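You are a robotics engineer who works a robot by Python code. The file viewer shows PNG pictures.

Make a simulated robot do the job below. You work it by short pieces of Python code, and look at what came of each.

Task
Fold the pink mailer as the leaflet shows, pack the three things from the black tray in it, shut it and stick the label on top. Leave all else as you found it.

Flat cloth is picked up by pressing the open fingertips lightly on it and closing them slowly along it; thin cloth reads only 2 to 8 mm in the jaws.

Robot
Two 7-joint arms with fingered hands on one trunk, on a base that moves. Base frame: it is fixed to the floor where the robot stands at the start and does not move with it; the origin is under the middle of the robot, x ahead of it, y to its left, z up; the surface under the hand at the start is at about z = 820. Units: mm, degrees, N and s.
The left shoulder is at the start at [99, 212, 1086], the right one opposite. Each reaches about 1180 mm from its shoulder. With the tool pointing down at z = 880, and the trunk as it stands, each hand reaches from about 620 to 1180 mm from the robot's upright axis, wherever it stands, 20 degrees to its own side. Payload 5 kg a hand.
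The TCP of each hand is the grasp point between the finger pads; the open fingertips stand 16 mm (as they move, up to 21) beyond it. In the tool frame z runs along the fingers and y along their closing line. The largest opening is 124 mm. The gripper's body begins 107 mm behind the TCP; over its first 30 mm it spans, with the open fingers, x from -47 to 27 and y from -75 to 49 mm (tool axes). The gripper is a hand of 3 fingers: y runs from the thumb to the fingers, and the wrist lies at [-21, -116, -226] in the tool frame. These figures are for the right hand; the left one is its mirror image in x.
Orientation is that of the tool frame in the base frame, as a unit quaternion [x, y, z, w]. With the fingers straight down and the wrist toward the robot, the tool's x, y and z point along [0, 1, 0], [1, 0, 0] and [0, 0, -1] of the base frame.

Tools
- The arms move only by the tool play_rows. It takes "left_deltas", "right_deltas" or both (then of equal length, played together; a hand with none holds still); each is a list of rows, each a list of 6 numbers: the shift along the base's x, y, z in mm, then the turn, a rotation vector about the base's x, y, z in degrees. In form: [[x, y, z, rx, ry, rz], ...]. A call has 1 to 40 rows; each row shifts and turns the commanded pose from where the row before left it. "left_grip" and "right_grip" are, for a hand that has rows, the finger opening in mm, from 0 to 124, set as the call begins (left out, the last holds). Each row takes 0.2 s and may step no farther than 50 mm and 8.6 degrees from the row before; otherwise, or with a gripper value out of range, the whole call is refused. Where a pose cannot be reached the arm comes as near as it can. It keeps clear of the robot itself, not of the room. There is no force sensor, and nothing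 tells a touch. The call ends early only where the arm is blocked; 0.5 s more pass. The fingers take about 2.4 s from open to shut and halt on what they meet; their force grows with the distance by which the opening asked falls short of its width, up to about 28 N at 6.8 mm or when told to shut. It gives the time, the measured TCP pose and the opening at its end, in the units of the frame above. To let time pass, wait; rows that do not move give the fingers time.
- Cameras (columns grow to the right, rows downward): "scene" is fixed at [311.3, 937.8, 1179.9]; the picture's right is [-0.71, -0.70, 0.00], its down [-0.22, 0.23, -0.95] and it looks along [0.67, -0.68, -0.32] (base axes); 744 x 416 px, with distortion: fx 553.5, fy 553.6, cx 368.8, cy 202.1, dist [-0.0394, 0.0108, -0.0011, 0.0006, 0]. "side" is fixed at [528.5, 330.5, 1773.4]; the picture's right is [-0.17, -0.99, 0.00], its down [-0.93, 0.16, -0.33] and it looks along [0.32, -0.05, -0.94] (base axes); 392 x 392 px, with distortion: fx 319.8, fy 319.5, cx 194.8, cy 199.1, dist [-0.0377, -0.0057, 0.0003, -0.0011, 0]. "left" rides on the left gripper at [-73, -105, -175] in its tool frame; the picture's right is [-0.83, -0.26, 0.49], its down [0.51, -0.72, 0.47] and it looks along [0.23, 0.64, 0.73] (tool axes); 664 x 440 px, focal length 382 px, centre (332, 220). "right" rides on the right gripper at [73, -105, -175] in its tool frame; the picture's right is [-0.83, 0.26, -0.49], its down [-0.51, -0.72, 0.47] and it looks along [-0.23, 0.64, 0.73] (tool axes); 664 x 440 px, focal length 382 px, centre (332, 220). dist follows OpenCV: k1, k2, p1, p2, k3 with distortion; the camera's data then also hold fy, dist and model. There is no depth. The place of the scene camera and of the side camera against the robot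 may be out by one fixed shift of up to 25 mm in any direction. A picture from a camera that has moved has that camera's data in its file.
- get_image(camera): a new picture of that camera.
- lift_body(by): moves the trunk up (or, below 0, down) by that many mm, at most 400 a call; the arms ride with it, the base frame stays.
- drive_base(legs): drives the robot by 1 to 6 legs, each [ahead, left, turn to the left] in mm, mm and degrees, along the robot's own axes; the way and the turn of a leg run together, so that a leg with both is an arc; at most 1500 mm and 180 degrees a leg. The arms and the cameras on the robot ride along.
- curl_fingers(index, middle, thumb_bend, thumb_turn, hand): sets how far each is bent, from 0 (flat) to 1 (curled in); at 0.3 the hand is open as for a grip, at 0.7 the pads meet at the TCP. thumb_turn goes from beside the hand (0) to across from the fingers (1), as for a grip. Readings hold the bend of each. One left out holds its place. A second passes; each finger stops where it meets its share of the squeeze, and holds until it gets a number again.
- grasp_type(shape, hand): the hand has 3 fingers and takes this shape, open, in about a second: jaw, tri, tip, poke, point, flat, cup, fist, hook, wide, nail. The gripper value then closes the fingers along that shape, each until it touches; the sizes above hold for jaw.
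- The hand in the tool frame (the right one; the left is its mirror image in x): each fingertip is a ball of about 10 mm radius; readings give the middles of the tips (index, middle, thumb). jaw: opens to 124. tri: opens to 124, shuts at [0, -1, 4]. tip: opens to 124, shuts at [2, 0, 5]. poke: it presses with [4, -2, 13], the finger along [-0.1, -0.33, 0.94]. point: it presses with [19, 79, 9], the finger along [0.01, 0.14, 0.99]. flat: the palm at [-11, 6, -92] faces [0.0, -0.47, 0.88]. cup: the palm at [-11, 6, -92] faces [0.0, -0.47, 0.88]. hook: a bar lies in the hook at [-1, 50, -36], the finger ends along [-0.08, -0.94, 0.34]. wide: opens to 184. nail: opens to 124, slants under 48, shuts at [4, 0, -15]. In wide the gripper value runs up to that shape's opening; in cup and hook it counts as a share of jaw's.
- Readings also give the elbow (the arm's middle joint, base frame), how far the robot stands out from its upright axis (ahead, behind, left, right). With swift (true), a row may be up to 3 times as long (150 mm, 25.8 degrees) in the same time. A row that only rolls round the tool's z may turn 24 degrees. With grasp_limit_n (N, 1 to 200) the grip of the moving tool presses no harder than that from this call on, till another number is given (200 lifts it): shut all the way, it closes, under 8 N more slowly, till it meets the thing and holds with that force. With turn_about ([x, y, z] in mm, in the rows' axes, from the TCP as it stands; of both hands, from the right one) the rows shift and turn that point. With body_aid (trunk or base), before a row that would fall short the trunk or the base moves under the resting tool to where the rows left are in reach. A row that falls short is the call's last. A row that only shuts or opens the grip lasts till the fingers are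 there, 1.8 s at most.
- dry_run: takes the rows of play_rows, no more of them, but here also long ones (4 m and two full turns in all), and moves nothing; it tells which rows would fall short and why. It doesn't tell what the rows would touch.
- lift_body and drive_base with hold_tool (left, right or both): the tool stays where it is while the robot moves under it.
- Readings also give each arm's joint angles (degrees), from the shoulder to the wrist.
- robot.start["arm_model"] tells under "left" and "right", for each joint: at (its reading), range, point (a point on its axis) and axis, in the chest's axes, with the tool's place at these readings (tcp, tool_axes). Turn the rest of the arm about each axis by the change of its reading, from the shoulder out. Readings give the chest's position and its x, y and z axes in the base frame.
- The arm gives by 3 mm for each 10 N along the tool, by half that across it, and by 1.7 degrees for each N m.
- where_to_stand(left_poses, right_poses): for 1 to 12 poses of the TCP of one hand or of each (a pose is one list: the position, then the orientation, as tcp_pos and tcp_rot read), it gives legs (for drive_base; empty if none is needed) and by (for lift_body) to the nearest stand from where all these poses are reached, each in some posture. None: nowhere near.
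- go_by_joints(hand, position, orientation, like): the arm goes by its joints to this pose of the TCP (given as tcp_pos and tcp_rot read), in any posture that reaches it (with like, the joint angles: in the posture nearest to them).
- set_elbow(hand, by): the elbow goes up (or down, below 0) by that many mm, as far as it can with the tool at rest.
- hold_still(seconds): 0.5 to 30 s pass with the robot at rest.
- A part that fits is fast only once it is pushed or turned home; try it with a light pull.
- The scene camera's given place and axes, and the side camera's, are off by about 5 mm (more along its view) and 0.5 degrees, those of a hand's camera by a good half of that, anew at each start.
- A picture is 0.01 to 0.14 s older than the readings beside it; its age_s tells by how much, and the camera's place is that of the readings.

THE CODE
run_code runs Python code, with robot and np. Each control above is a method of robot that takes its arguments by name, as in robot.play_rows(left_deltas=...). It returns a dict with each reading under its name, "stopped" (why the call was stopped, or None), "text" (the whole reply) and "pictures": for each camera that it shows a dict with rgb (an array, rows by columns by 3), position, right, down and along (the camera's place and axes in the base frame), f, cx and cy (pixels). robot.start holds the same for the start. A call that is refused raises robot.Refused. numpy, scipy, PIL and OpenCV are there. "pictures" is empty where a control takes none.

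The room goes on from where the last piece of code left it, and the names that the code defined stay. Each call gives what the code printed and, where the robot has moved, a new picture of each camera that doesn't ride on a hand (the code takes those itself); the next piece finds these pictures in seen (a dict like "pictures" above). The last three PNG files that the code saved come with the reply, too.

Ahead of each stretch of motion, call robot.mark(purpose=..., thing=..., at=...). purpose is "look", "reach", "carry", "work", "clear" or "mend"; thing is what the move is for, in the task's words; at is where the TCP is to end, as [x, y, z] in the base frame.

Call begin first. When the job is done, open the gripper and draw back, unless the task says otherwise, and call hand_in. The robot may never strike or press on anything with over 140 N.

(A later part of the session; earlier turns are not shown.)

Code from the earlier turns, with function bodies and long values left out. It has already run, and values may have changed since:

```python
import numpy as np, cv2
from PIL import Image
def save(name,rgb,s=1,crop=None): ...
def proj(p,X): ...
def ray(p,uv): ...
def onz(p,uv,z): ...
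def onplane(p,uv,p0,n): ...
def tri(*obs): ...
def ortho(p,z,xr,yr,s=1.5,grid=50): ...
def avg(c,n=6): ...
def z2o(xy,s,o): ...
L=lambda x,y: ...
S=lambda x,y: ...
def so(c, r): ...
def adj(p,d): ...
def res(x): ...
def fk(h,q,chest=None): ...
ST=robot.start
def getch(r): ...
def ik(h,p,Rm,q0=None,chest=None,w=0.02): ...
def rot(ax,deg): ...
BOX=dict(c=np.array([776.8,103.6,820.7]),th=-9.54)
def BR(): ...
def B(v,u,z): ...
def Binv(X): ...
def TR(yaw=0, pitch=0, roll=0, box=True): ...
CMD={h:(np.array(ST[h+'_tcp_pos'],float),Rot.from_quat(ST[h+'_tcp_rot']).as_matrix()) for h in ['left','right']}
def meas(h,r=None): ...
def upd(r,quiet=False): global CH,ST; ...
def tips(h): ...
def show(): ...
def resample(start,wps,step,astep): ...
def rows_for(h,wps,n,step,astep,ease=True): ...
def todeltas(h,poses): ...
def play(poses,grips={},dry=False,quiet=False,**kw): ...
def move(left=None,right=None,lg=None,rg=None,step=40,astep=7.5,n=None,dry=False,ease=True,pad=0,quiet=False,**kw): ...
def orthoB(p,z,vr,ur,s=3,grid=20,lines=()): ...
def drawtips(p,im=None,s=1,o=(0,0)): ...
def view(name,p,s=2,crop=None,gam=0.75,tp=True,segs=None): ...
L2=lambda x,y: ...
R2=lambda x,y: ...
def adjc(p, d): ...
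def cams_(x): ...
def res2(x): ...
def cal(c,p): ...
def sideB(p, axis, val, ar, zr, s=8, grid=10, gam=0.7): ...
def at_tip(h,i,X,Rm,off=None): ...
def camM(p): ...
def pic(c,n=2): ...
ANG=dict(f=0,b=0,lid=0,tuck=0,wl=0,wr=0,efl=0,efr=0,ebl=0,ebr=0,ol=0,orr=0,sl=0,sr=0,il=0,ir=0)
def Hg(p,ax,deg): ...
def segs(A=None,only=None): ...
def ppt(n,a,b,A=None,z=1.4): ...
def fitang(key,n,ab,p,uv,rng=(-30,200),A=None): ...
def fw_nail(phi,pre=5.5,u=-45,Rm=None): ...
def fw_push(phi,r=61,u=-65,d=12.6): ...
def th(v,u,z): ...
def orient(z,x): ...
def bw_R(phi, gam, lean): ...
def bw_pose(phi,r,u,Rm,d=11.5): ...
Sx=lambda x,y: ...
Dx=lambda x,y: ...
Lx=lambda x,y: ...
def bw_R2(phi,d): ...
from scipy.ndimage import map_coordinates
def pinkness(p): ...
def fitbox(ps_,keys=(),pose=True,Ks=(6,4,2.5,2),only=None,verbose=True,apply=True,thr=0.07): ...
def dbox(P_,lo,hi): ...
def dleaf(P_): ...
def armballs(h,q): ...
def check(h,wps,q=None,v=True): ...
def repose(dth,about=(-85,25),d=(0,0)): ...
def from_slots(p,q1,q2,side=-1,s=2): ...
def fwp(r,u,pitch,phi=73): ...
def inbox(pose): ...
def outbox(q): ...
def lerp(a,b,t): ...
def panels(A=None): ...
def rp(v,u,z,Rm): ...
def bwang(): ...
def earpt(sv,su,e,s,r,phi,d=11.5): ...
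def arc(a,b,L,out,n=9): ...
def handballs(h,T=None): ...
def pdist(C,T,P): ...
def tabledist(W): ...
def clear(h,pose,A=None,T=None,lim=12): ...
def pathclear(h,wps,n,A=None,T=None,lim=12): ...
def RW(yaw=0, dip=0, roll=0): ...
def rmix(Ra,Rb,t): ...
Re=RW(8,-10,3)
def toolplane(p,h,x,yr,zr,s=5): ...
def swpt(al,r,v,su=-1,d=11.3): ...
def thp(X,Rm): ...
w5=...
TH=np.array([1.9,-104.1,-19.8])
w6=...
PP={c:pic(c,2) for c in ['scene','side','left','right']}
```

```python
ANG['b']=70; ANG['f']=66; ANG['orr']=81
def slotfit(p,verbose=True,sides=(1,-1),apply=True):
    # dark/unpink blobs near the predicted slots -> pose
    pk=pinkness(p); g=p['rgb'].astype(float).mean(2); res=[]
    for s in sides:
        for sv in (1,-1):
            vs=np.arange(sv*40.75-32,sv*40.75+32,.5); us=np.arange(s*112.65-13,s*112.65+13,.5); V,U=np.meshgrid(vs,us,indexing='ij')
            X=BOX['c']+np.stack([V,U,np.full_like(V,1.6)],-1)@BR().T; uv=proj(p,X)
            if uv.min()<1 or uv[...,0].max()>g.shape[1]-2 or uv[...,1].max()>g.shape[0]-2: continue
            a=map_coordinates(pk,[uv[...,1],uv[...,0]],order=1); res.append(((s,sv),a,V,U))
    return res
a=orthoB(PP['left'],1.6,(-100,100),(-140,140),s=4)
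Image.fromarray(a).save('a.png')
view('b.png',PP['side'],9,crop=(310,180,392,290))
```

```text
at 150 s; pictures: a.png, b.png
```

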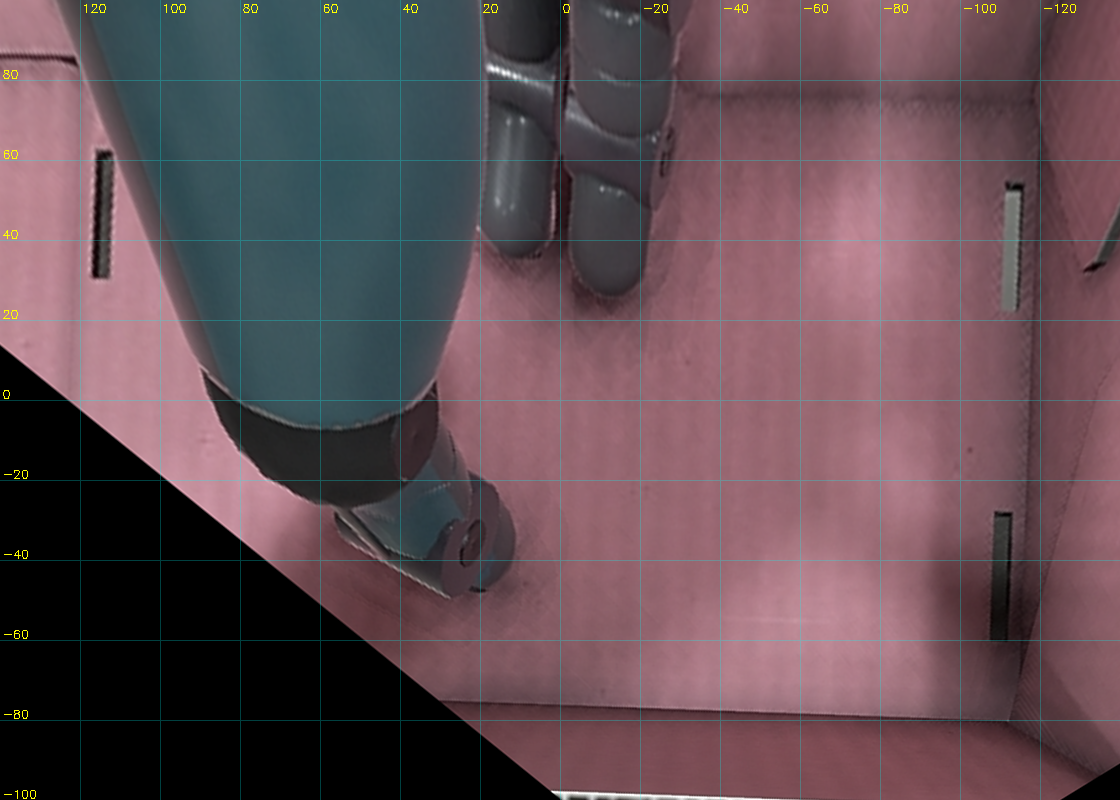

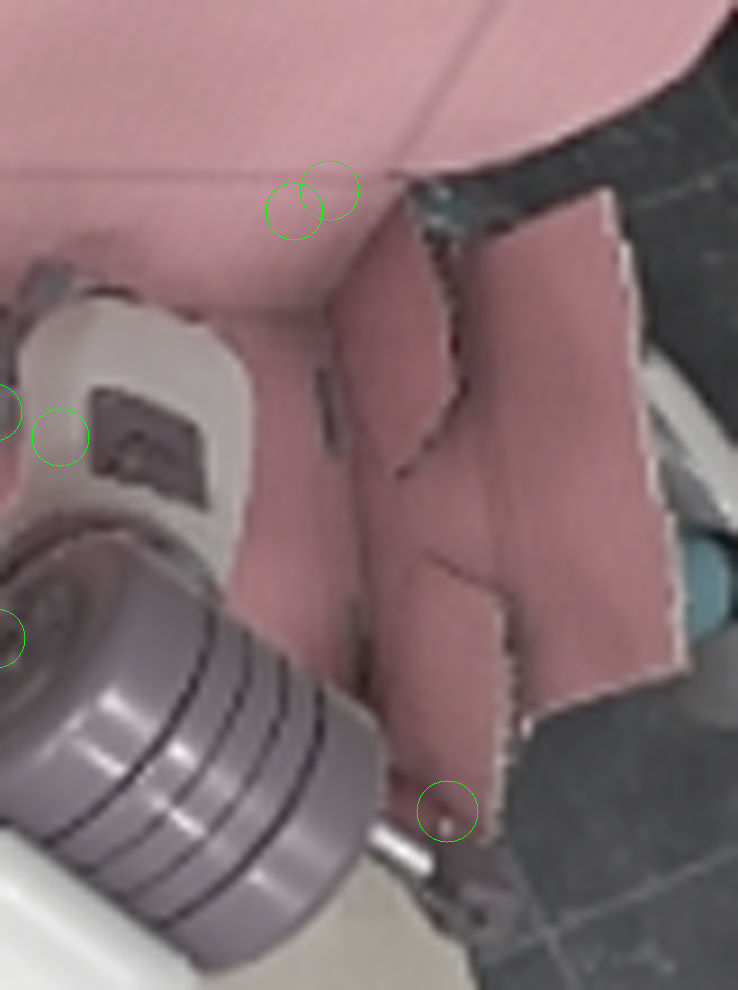

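```python
repose(-2.0,about=(0,0),d=(1.5,1.8)); show()
robot.mark(purpose='work',thing='pink mailer: clasp the right end so the walls stand upright',at=CMD['right'][0].tolist())
upd(robot.curl_fingers(thumb_bend=0.28,hand='right'))
print(ST['right_fingertips'],ST['right_bend'])
PP={c:pic(c,2) for c in ['scene','side','left','right']}
ANG['orr']=90; ANG['b']=88; ANG['f']=88
view('a.png',PP['right'],1.5,segs=segs(ANG))
view('b.png',PP['side'],5,crop=(200,110,392,310),segs=segs(ANG))
view('c.png',PP['left'],1.5,segs=segs(ANG))
```

```text
t 150.1
left box [-8.   2.9 19.4] err [-1.   0.1  5.4] [-0.2 -0.1 -0. ] w 54.5 tips [[23.9, -15.0, 15.1], [32.4, 6.5, 14.2], [-44.7, 13.7, 15.5]] elb [290.8, 343.8, 908.0] q [48.0, 19.0, -42.0, 107.0, 22.0, -79.0, 20.0]
right box [ -0.2 -94.7  31.6] err [ 3.2 -2.   1. ] [-0.4 -0.4  0.5] w 183.9 tips [[102.8, -103.9, 45.8], [103.3, -102.6, 22.0], [-100.6, -124.7, 25.3]] elb [88.8, -426.6, 877.9] q [20.0, 28.0, -12.0, 93.0, 124.0, -36.0, -10.0]
t 151.4
left box [-7.6  3.  19.1] err [-0.6  0.1  5.1] [-0.1 -0.1 -0.1] w 56.0 tips [[26.3, -17.1, 14.7], [32.8, 6.5, 13.8], [-42.6, 14.7, 15.3]] elb [287.8, 341.2, 910.4] q [48.0, 19.0, -42.0, 107.0, 22.0, -79.0, 20.0]
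right box [ -1.  -95.   31.1] err [ 2.4 -2.3  0.5] [-0.3 -0.1  0.6] w 184.5 tips [[97.6, -104.1, 45.9], [102.4, -102.7, 20.9], [-98.6, -120.0, 24.0]] elb [87.8, -428.9, 878.9] q [20.0, 28.0, -13.0, 93.0, 124.0, -36.0, -10.0]
[[9.4, 97.9, -18.7], [-15.8, 101.5, -17.7], [-1.8, -99.8, -15.4]] [0.16, 0.16, 0.06, 1.0]
at 151 s; pictures: scene, side, a.png, b.png, c.png
```

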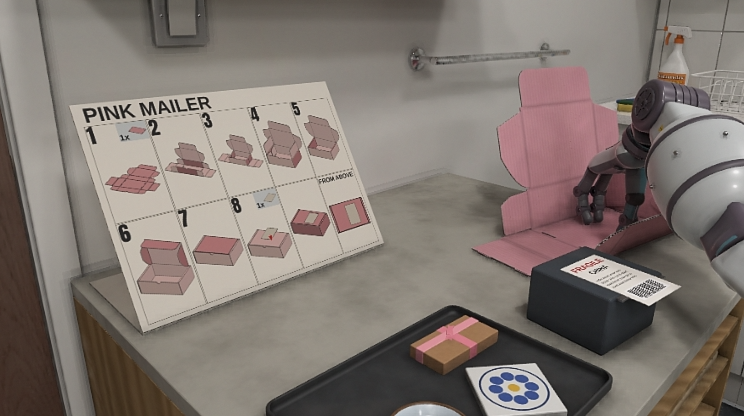

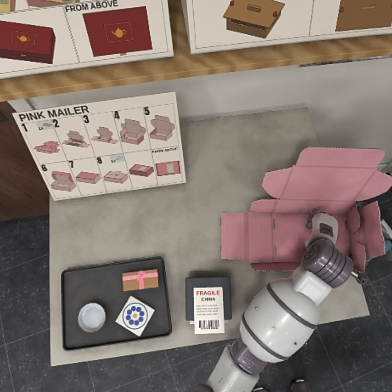

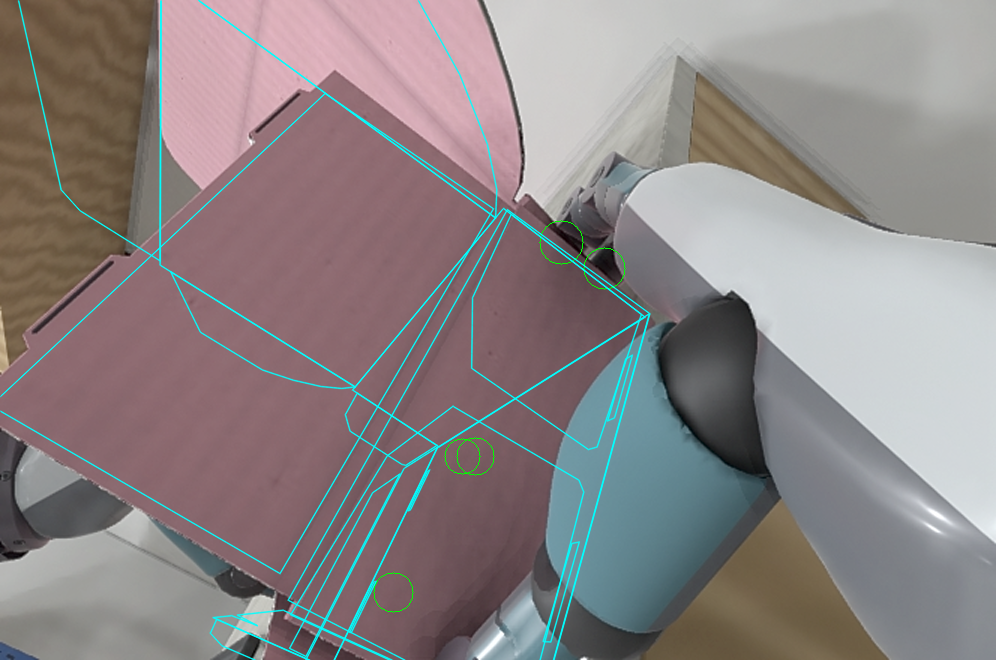

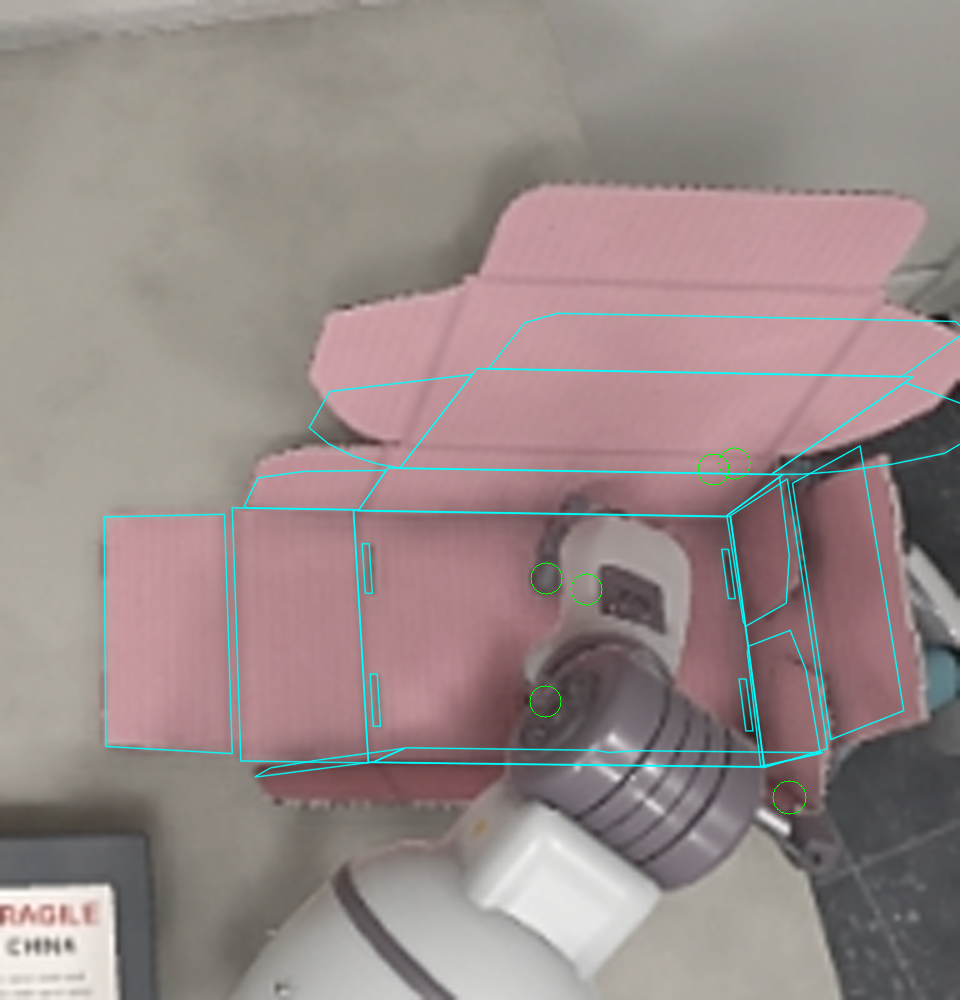

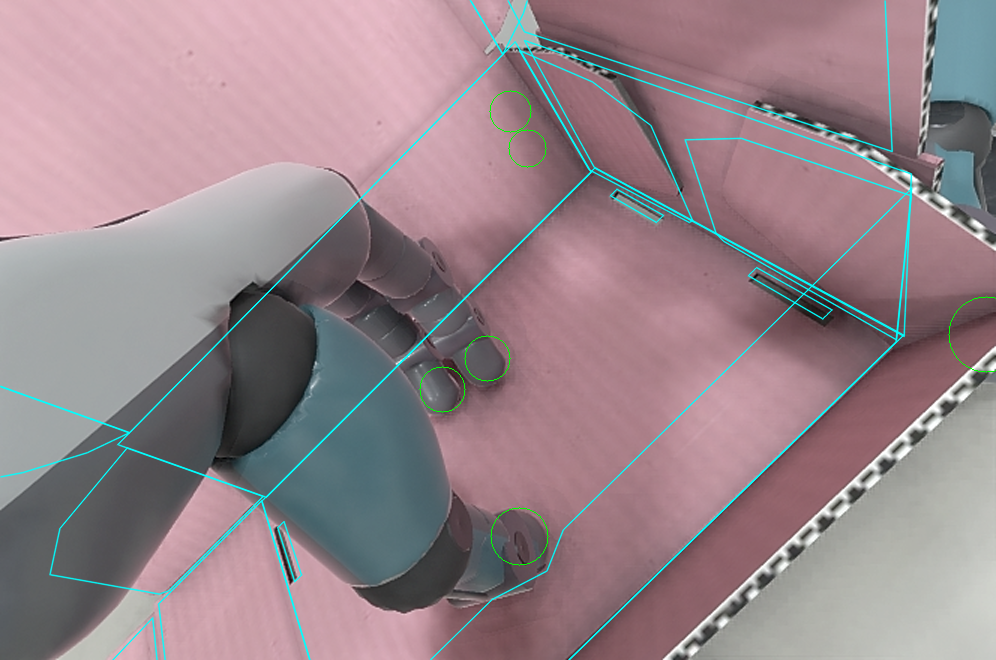

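```python
print(Binv(CMD['right'][0]).round(1), (BR().T@CMD['right'][1]).round(3))
w7=[(B(-5,-93,41),RW(4.5,0,1.2)),(B(-11,-94,51),RW(4,0,-0.5))]
r=move(right=w7,n=6,pad=2)
print(ST['right_fingertips'],ST['right_bend'])
PP={c:pic(c,2) for c in ['scene','side','left','right']}
view('a.png',PP['right'],1.5,segs=segs(ANG))
view('b.png',PP['side'],5,crop=(200,110,392,310),segs=segs(ANG))
view('c.png',PP['left'],1.5,segs=segs(ANG))
```

```text
[ -3.5 -92.7  30.6] [[-0.05  0.99 -0.09]
 [-0.01  0.09  1.  ]
 [ 1.    0.05  0.  ]]
t 153.1
left box [-7.   3.  20.5] err [0.  0.2 6.5] [ 0.   0.  -0.3] w 54.5 tips [[25.6, -15.7, 15.6], [33.4, 6.4, 15.2], [-43.2, 16.4, 16.9]] elb [288.7, 341.0, 909.0] q [48.0, 18.0, -42.0, 107.0, 22.0, -79.0, 19.0]
right box [ -7.9 -95.5  49.7] err [ 3.1 -1.5 -1.3] [-0.1 -0.3  0.7] w 182.5 tips [[91.2, -106.1, 58.8], [94.6, -104.8, 33.6], [-104.6, -118.0, 44.2]] elb [80.3, -453.4, 890.6] q [19.0, 31.0, -14.0, 98.0, 122.0, -30.0, -3.0]
[[9.4, 97.9, -18.7], [-15.8, 101.5, -17.7], [-5.8, -98.2, -14.4]] [0.16, 0.16, 0.09, 1.0]
at 153 s; pictures: scene, side, a.png, b.png, c.png
```

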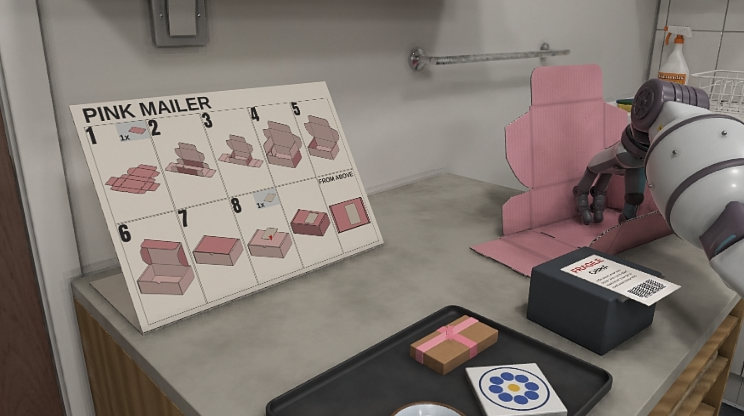

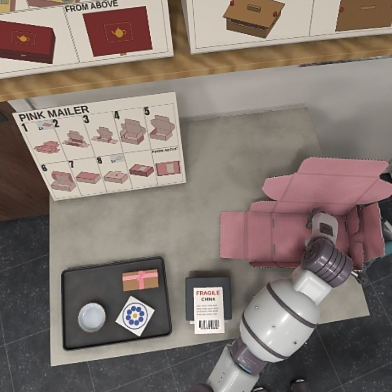

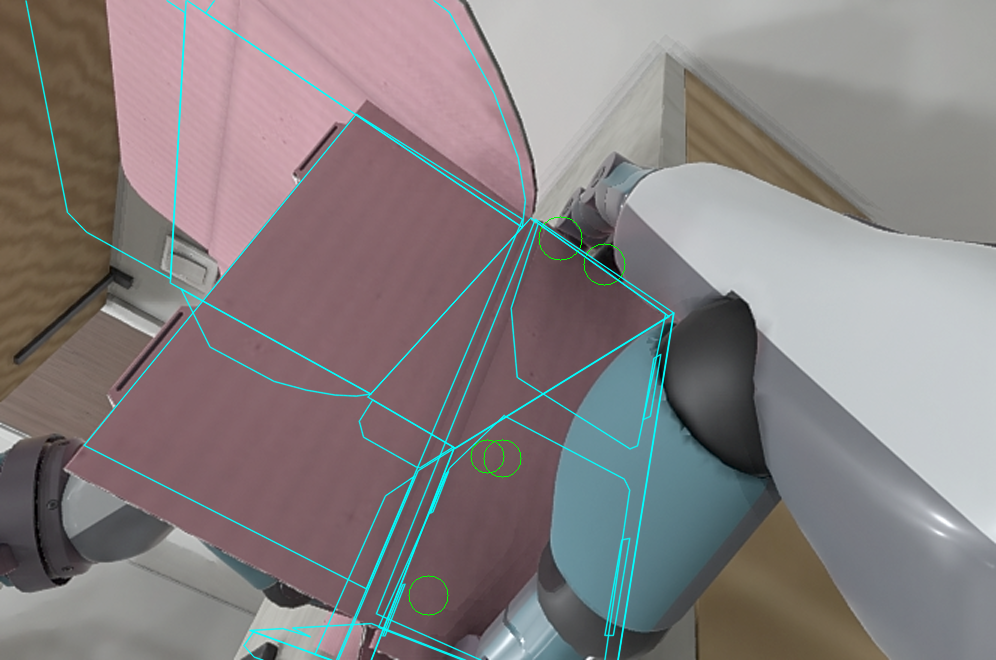

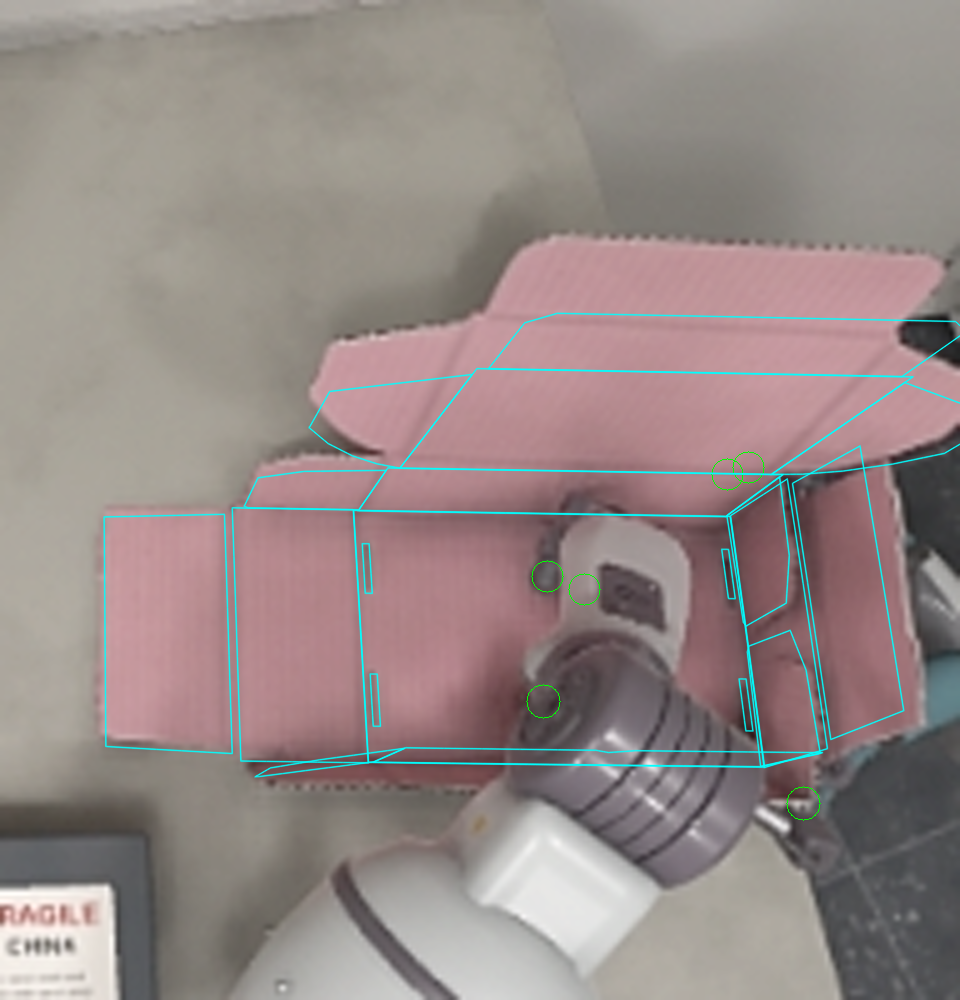

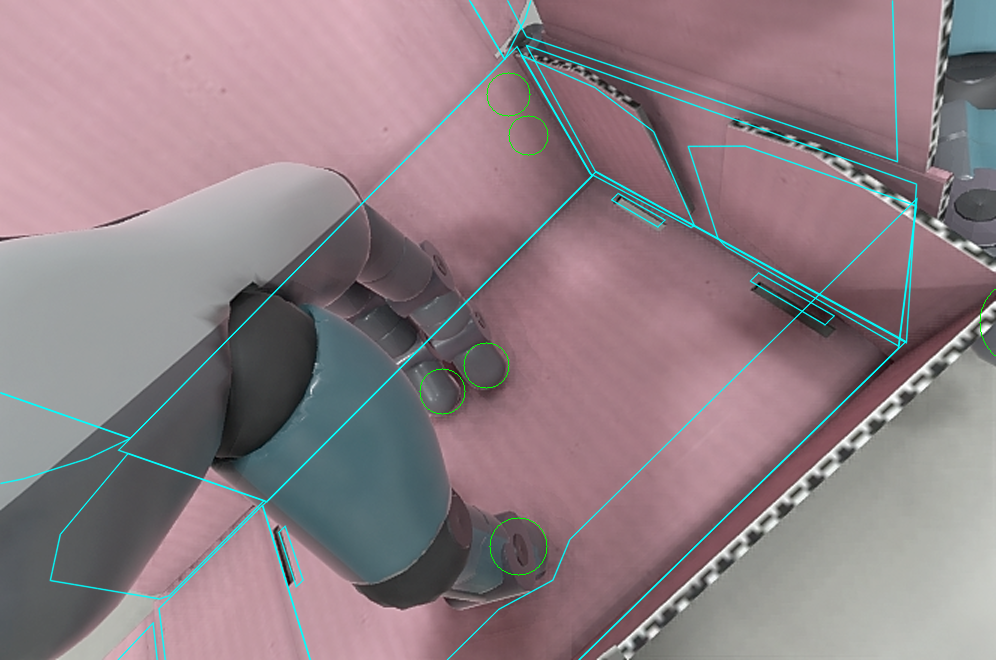

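```python
a=orthoB(PP['left'],1.6,(-100,100),(-140,140),s=4)
Image.fromarray(a).save('a.png')
ANG['b']=80; ANG['f']=77; ANG['orr']=85; ANG['efr']=85; ANG['ebr']=86
x=fitbox([PP['scene'],PP['side']],keys=['b','f'],only=['base','b','lid','tuck','wl','ebl','ol','il','f'],apply=False)
view('b.png',PP['left'],4,crop=(330,0,664,260),segs=segs(ANG))
view('c.png',PP['side'],9,crop=(310,180,392,290))
```

```text
fit d [-4.34  4.09 -1.94] {'b': 79.5, 'f': 72.5} n 319 med 0.64
at 153 s; pictures: a.png, b.png, c.png
```

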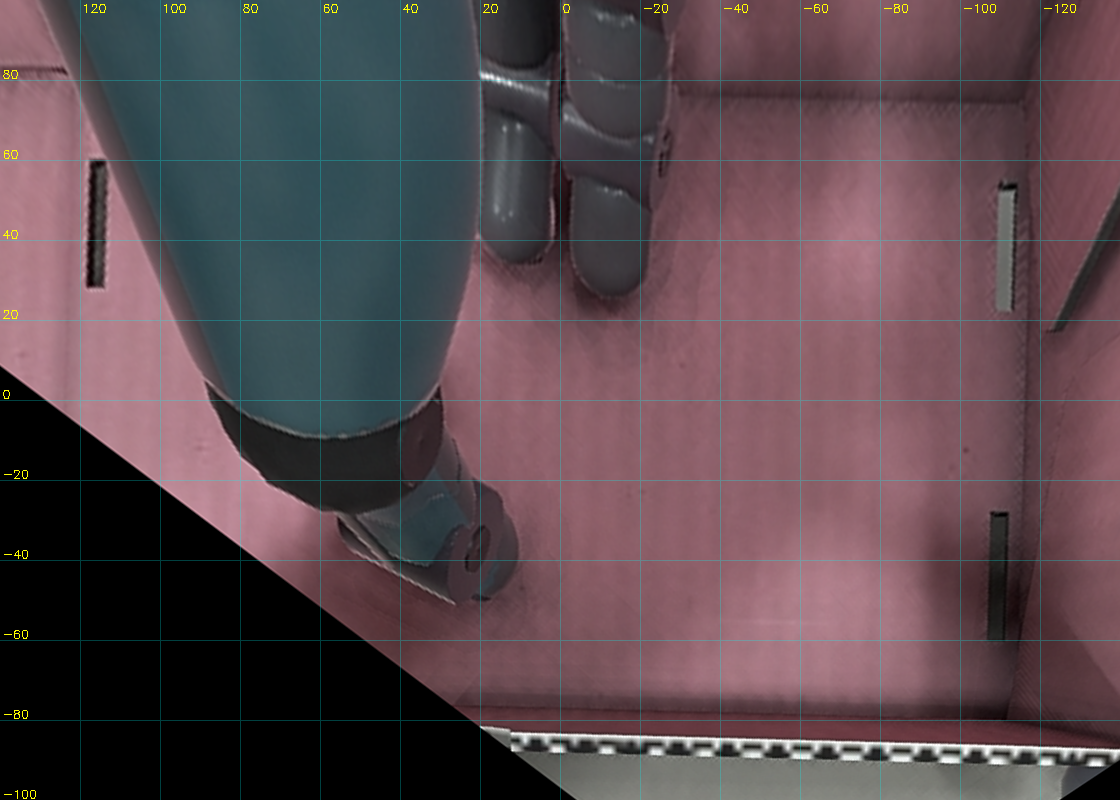

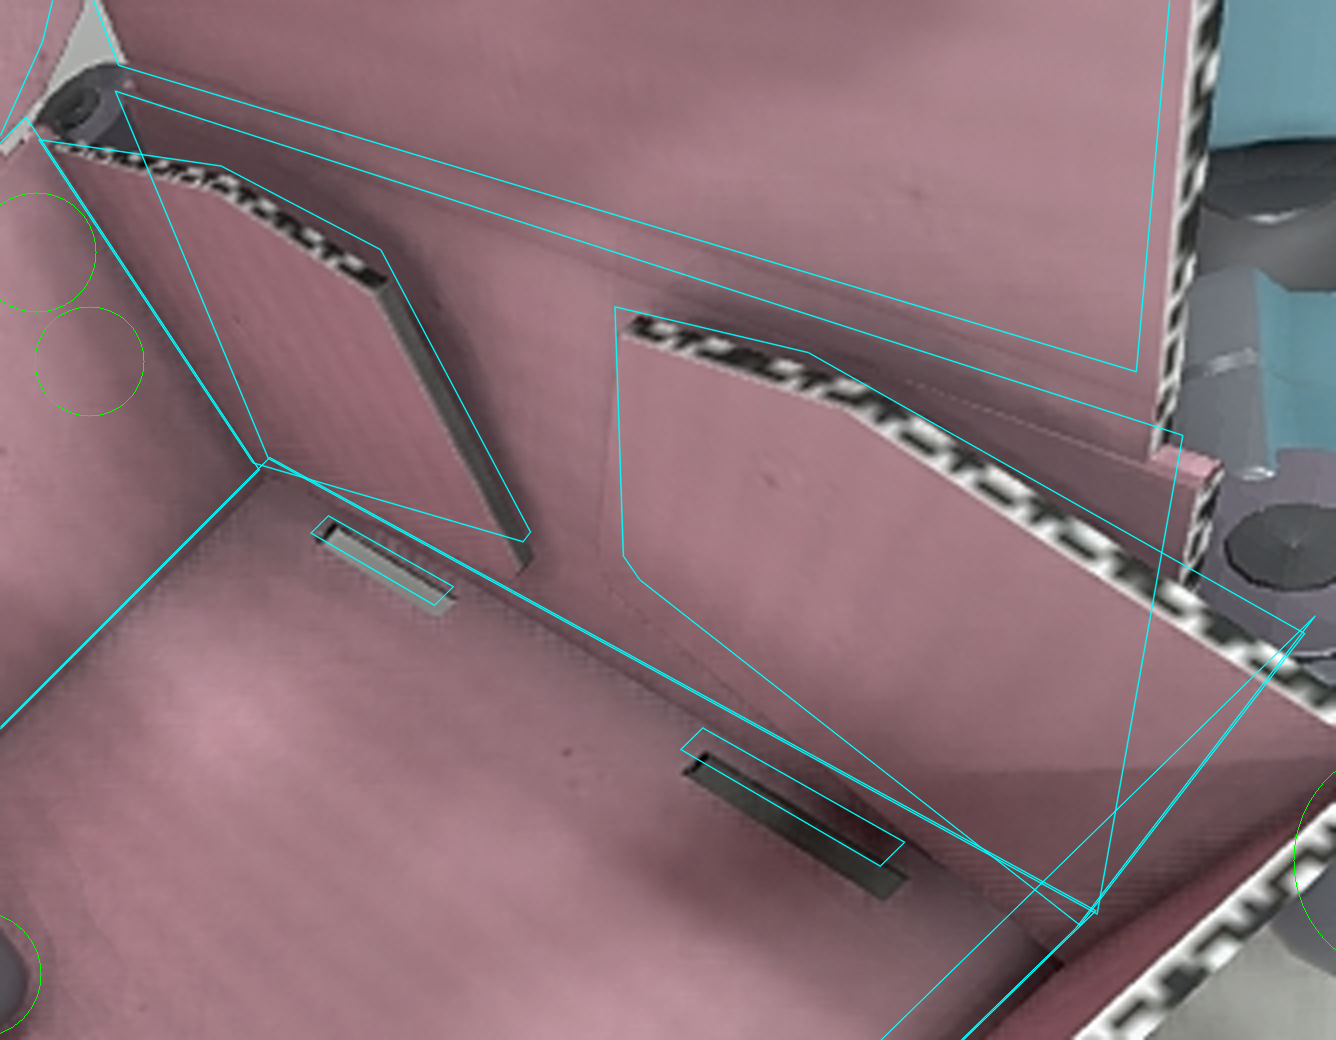

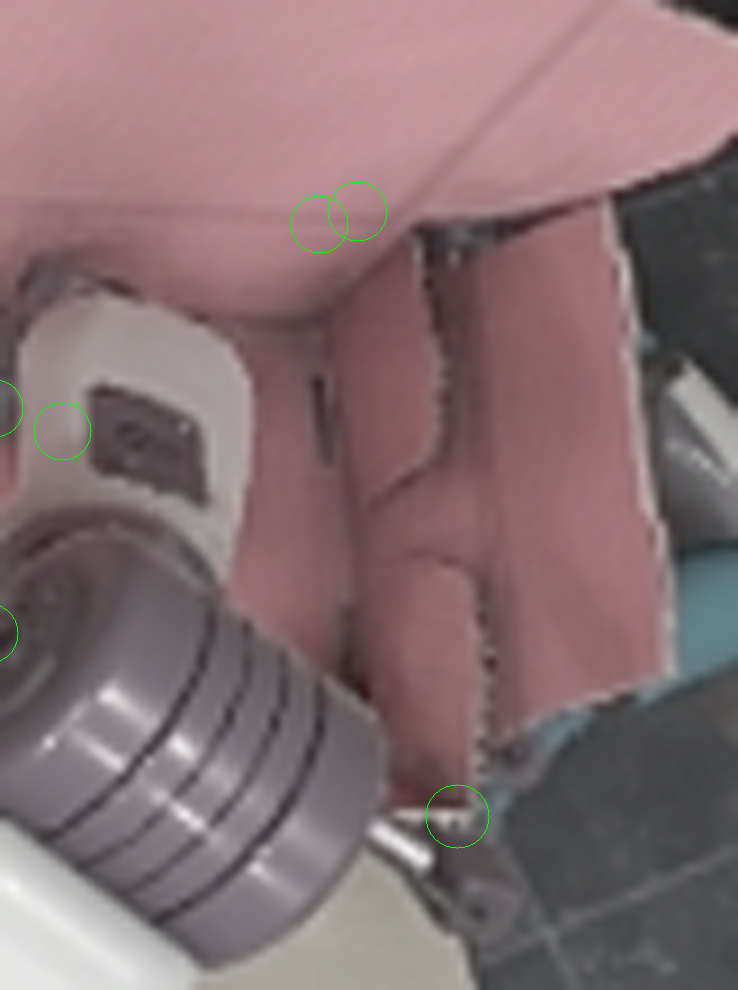

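```python
repose(-1.5,about=(0,0),d=(0.3,3.3)); c0=Binv(CMD['right'][0]); print(c0)
r=move(right=[(B(*(c0+[-3.2,-2.2,-1.5])),RW(1,0,-1.5))],n=3,pad=1,grasp_limit_n=200)
print(ST['right_fingertips'],ST['right_bend'])
upd(robot.curl_fingers(index=0.3,middle=0.3,thumb_bend=0.35,hand='right'))
print(ST['right_fingertips'],ST['right_bend'])
PP={c:pic(c,2) for c in ['scene','side','left','right']}
ANG.update(b=88,f=84,orr=88,efr=89,ebr=89)
Image.fromarray(orthoB(PP['left'],1.6,(-100,100),(-140,140),s=4)).save('a.png')
view('b.png',PP['left'],4,crop=(330,0,664,260),segs=segs(ANG))
view('c.png',PP['side'],5,crop=(200,110,392,310),segs=segs(ANG))
```

```text
[ -8.84 -97.56  51.  ]
t 154.4
left box [-7.7 -0.6 20.1] err [-0.3 -0.   6.1] [-0.2  0.  -0.1] w 56.0 tips [[25.4, -18.5, 15.2], [32.6, 3.9, 14.8], [-45.9, 9.4, 16.3]] elb [290.8, 341.9, 913.9] q [48.0, 19.0, -42.0, 107.0, 22.0, -79.0, 19.0]
right box [  -8.8 -102.9   49.6] err [ 3.3 -3.2  0.1] [-0.1 -0.5  0.8] w 181.7 tips [[89.8, -118.5, 57.2], [93.0, -117.4, 32.0], [-105.1, -118.4, 44.6]] elb [63.6, -452.6, 891.3] q [17.0, 31.0, -14.0, 100.0, 121.0, -25.0, -1.0]
[[9.4, 97.9, -18.7], [-15.8, 101.5, -17.7], [-6.7, -96.7, -12.4]] [0.16, 0.16, 0.09, 1.0]
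t 155.7
left box [-7.5 -1.  20.4] err [-0.1 -0.4  6.4] [-0.2 -0.3  0. ] w 55.1 tips [[24.7, -20.6, 15.7], [32.8, 3.7, 15.3], [-44.1, 9.5, 16.6]] elb [287.1, 342.1, 911.7] q [48.0, 19.0, -42.0, 108.0, 22.0, -79.0, 20.0]
right box [  -8.2 -103.    49.4] err [ 3.8 -3.3 -0.1] [-0.3 -0.1 -0.1] w 168.3 tips [[85.0, -112.0, 56.3], [80.9, -103.4, 31.7], [-97.5, -111.6, 42.8]] elb [61.3, -455.3, 895.5] q [17.0, 32.0, -15.0, 101.0, 120.0, -23.0, -0.0]
[[9.1, 92.9, -10.5], [-15.6, 89.5, -1.7], [-8.7, -89.2, -7.2]] [0.2, 0.22, 0.03, 1.0]
at 156 s; pictures: scene, side, a.png, b.png, c.png
```

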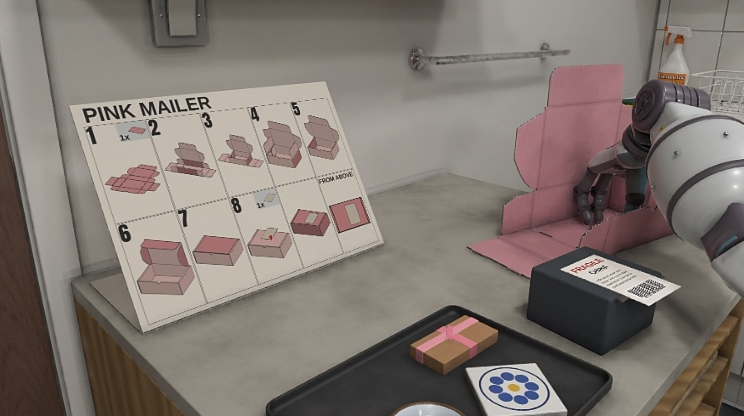

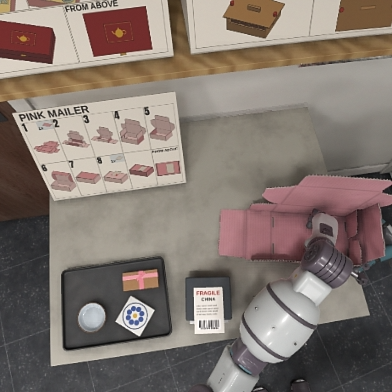

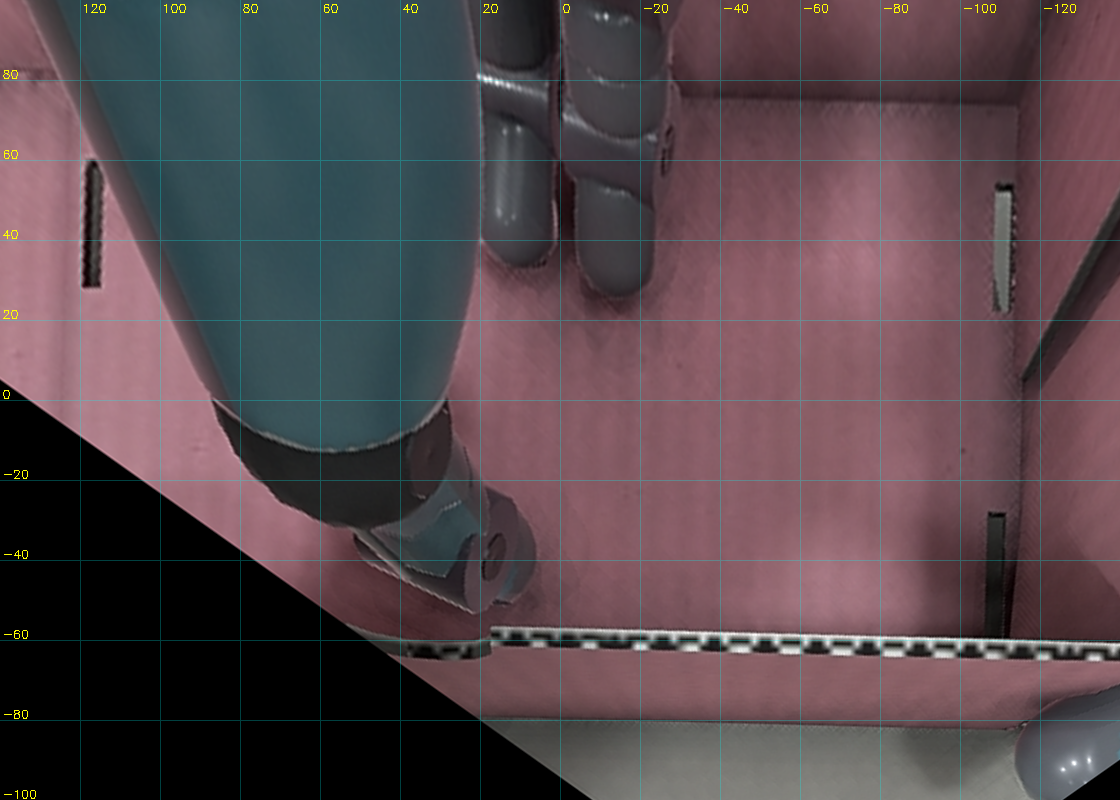

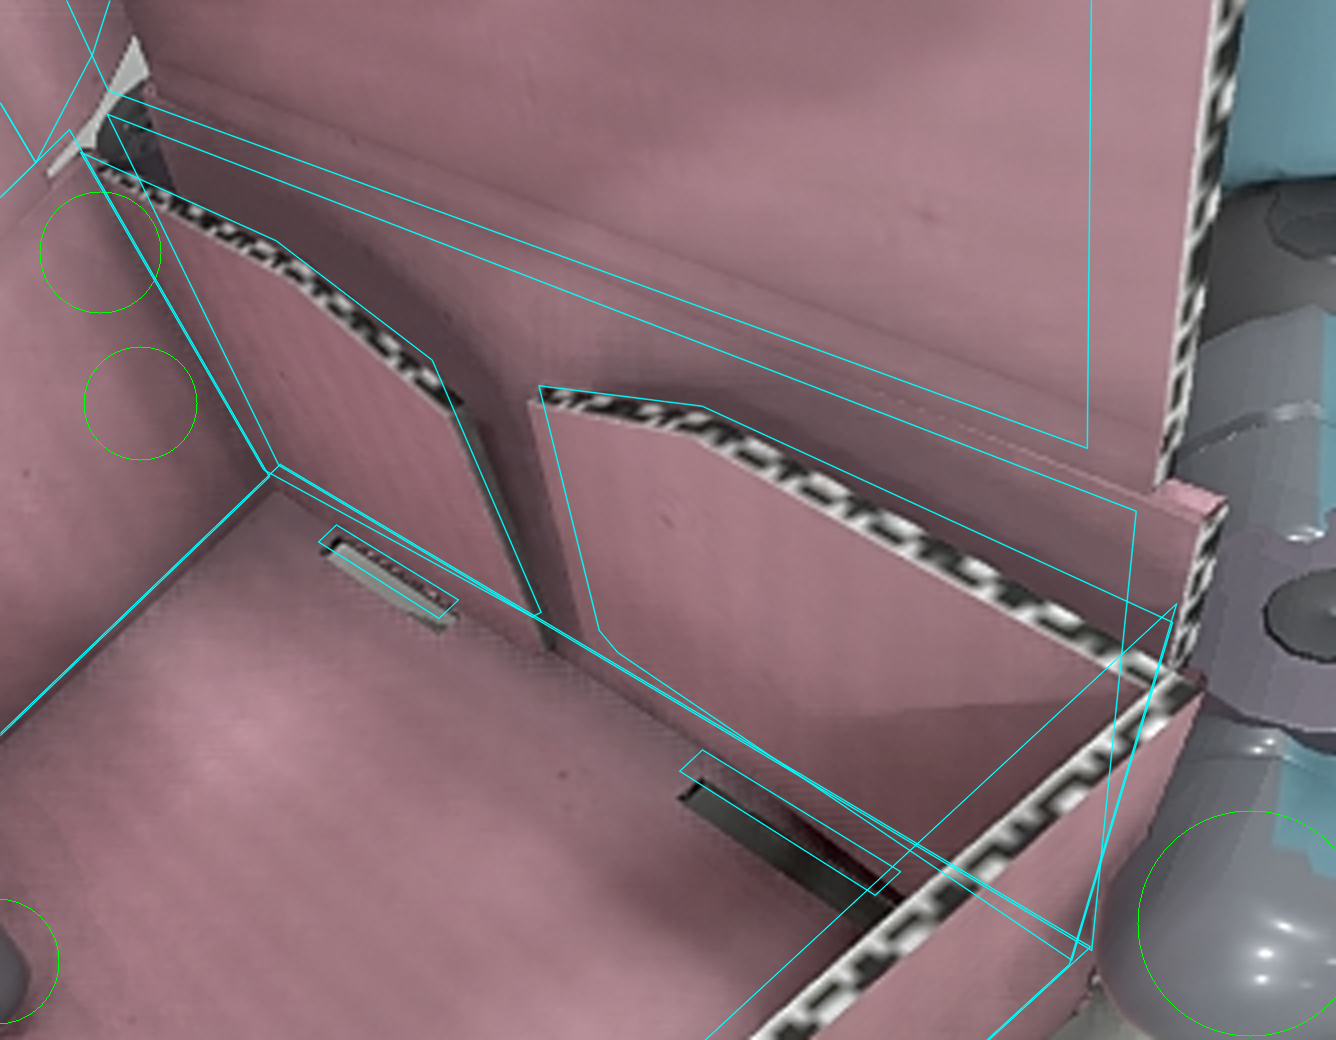

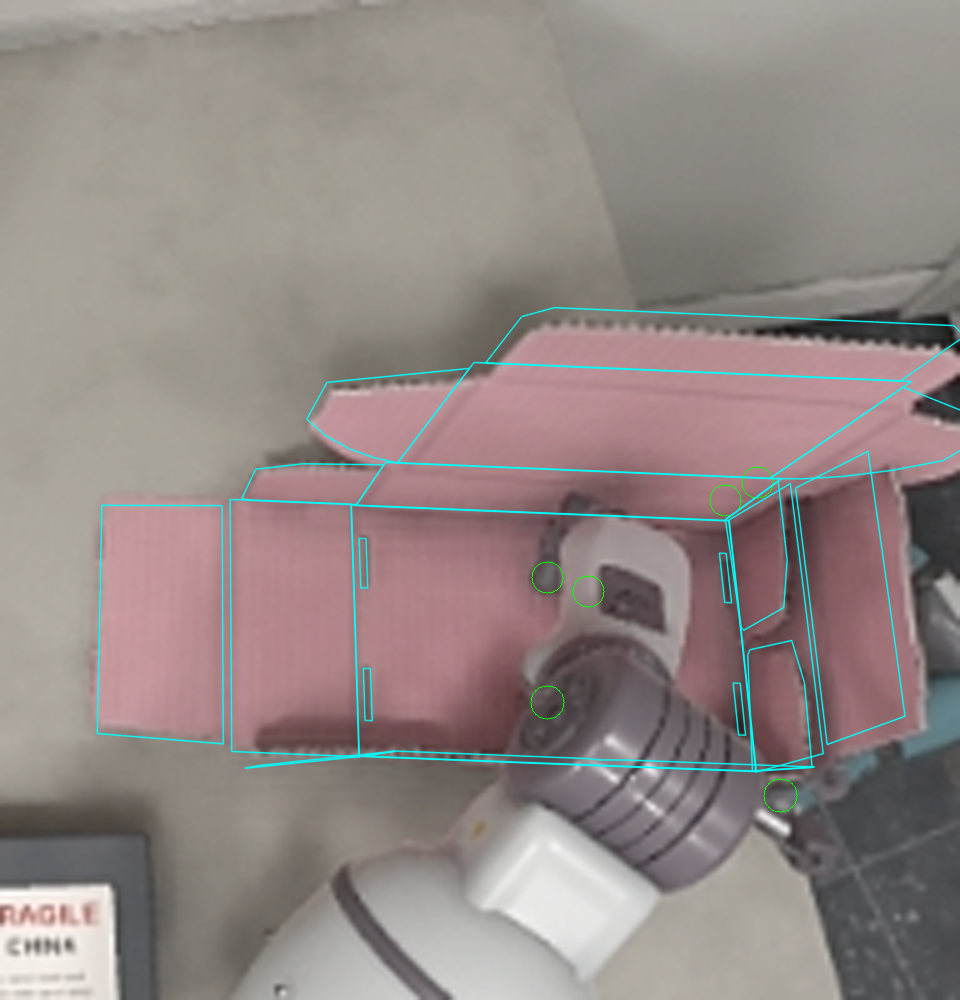

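```python
repose(-1.4,about=(0,0),d=(0.2,4.0)); ANG.update(b=89,f=85,orr=80,efr=89,ebr=89,ir=0,sr=0)
LSH=np.array([[-8,10,5],[16,10,5],[0,-11,4.]])
def rollpose(h,su,psi,al,r,Rm,v=-8,T=LSH,gap=0):
    # pusher on the outer face of the inner flap; psi: from straight up, positive inward
    a=np.radians(al); top=np.array([0,su*(119+75.7*np.cos(a)),1.4+75.7*np.sin(a)])
    st=np.radians((al-90+psi)/2 if True else 0); H=top+5*np.array([0,-su*np.sin(st),np.cos(st)])
    p=np.radians(psi); d=np.array([0,-su*np.sin(p),np.cos(p)]); n=np.array([0,su*np.cos(p),np.sin(p)])
    O=T@(BR().T@Rm).T; i=int(np.argmin(O@n)); X=H+d*r+n*(11.3+gap)-O[i]; X[0]=v
    return (B(*X),Rm)
wa=[(B(-9,-8,50),TR(-14,0,0)),(B(-12,-35,120),TR(-10,0,4)),(B(-12,-85,178),TR(-5,0,8)),(B(-12,-140,188),TR(0,0,12)),(B(-12,-175,172),TR(0,0,15)),rollpose('left',-1,-10,80,56,TR(0,0,15),v=-12,gap=6)]
SCH=[(5,82,56,15),(25,85,55,12),(50,88,54,5),(75,89,53,-2),(100,90,52,-9),(125,90,50,-16),(150,90,50,-21),(165,90,52,-22),(181,90,54,-22)]
wb=[rollpose('left',-1,ps,al,r_,TR(0,0,ro),v=-12) for ps,al,r_,ro in SCH]
check('left',wa+wb)
Tl=LSH*[-1,1,1]
for ps in wa: print(clear('left',ps,None,Tl))
for ps,(psi,al,_,_) in zip(wb,SCH): print(psi,clear('left',ps,{'orr':al,'sr':(psi+90-al)/2,'ir':(psi+90-al)/2},Tl))
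print(move(left=wa+wb,lg=0,dry=True,n=30)['stopped'])
```

```text
[-9. -8. 50.] [ 50.  18. -41. 109.  22. -83.  21.] err 0.0 elb [302. 337. 918.] {}
[-12. -35. 120.] [ 55.  13. -43. 113.  17. -95.  26.] err 0.0 elb [340. 300. 935.] {}
[-12. -85. 178.] [  61.    6.  -47.  113.   10. -106.   31.] err 0.0 elb [381. 237. 960.] {'label': (16, 0)}
[ -12. -140.  188.] [  64.   -1.  -53.  108.    3. -112.   36.] err 0.0 elb [397. 178. 977.] {'label': (31, 0)}
[ -12. -175.  172.] [  65.   -4.  -57.  104.    0. -113.   37.] err 0.0 elb [397. 151. 981.] {}
[ -12. -177.  134.] [  62.   -3.  -59.  103.   -1. -109.   38.] err 0.0 elb [383. 160. 966.] {}
[ -12. -153.  139.] [  62.   -1.  -57.  105.    0. -109.   37.] err 0.0 elb [385. 178. 965.] {'label': (30, 0)}
[ -12. -128.  138.] [  61.    2.  -54.  107.    2. -107.   37.] err 0.0 elb [378. 202. 956.] {'label': (21, 0)}
[ -12. -102.  129.] [  57.    6.  -49.  110.    7. -102.   37.] err 0.0 elb [357. 233. 939.] {'label': (25, 0)}
[-12. -85. 111.] [ 53.   8. -45. 112.  11. -96.  38.] err 0.0 elb [332. 257. 921.] {}
[-12. -53.  86.] [ 49.  12. -40. 112.  17. -89.  37.] err 0.0 elb [301. 291. 905.] {}
[-12. -58.  63.] [ 45.  13. -37. 111.  20. -82.  37.] err 0.0 elb [275. 296. 891.] {}
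[-12. -70.  43.] [ 42.  12. -35. 109.  23. -77.  36.] err 0.0 elb [256. 293. 881.] {}
[-12. -80.  32.] [ 42.  11. -36. 108.  22. -75.  37.] err 0.0 elb [250. 288. 878.] {}
[-12. -94.  25.] [ 41.  10. -37. 107.  21. -75.  37.] err 0.0 elb [248. 278. 875.] {}
{}
{}
{}
{}
{'ir': ('md8', 10)}
{'ir': ('md8', 7)}
5 {'ir': ('md8', 1)}
25 {'ir': ('md8', 1)}
50 {'ir': ('md8', 1)}
75 {'ir': ('md8', 1)}
100 {'ir': ('ix8', 1)}
125 {'ir': ('ix8', 1)}
150 {'ir': ('ix8', 1)}
165 {'base': ('md8', 9), 'ir': ('ix8', 1), 'table': ('md8', 11)}
181 {'base': ('md8', 2), 'efr': ('ix8', 4), 'ebr': ('ix8', 5), 'or': ('ix8', 4), 'ir': ('ix8', 1), 'table': ('md8', 4)}
every row is in reach
left fingertips at the last pose, as now bent (base frame): [[674.0, -141.0, 843.0], [680.0, -119.0, 834.0], [603.0, -114.0, 841.0]]
None
at 156 s; pictures: scene, side
```

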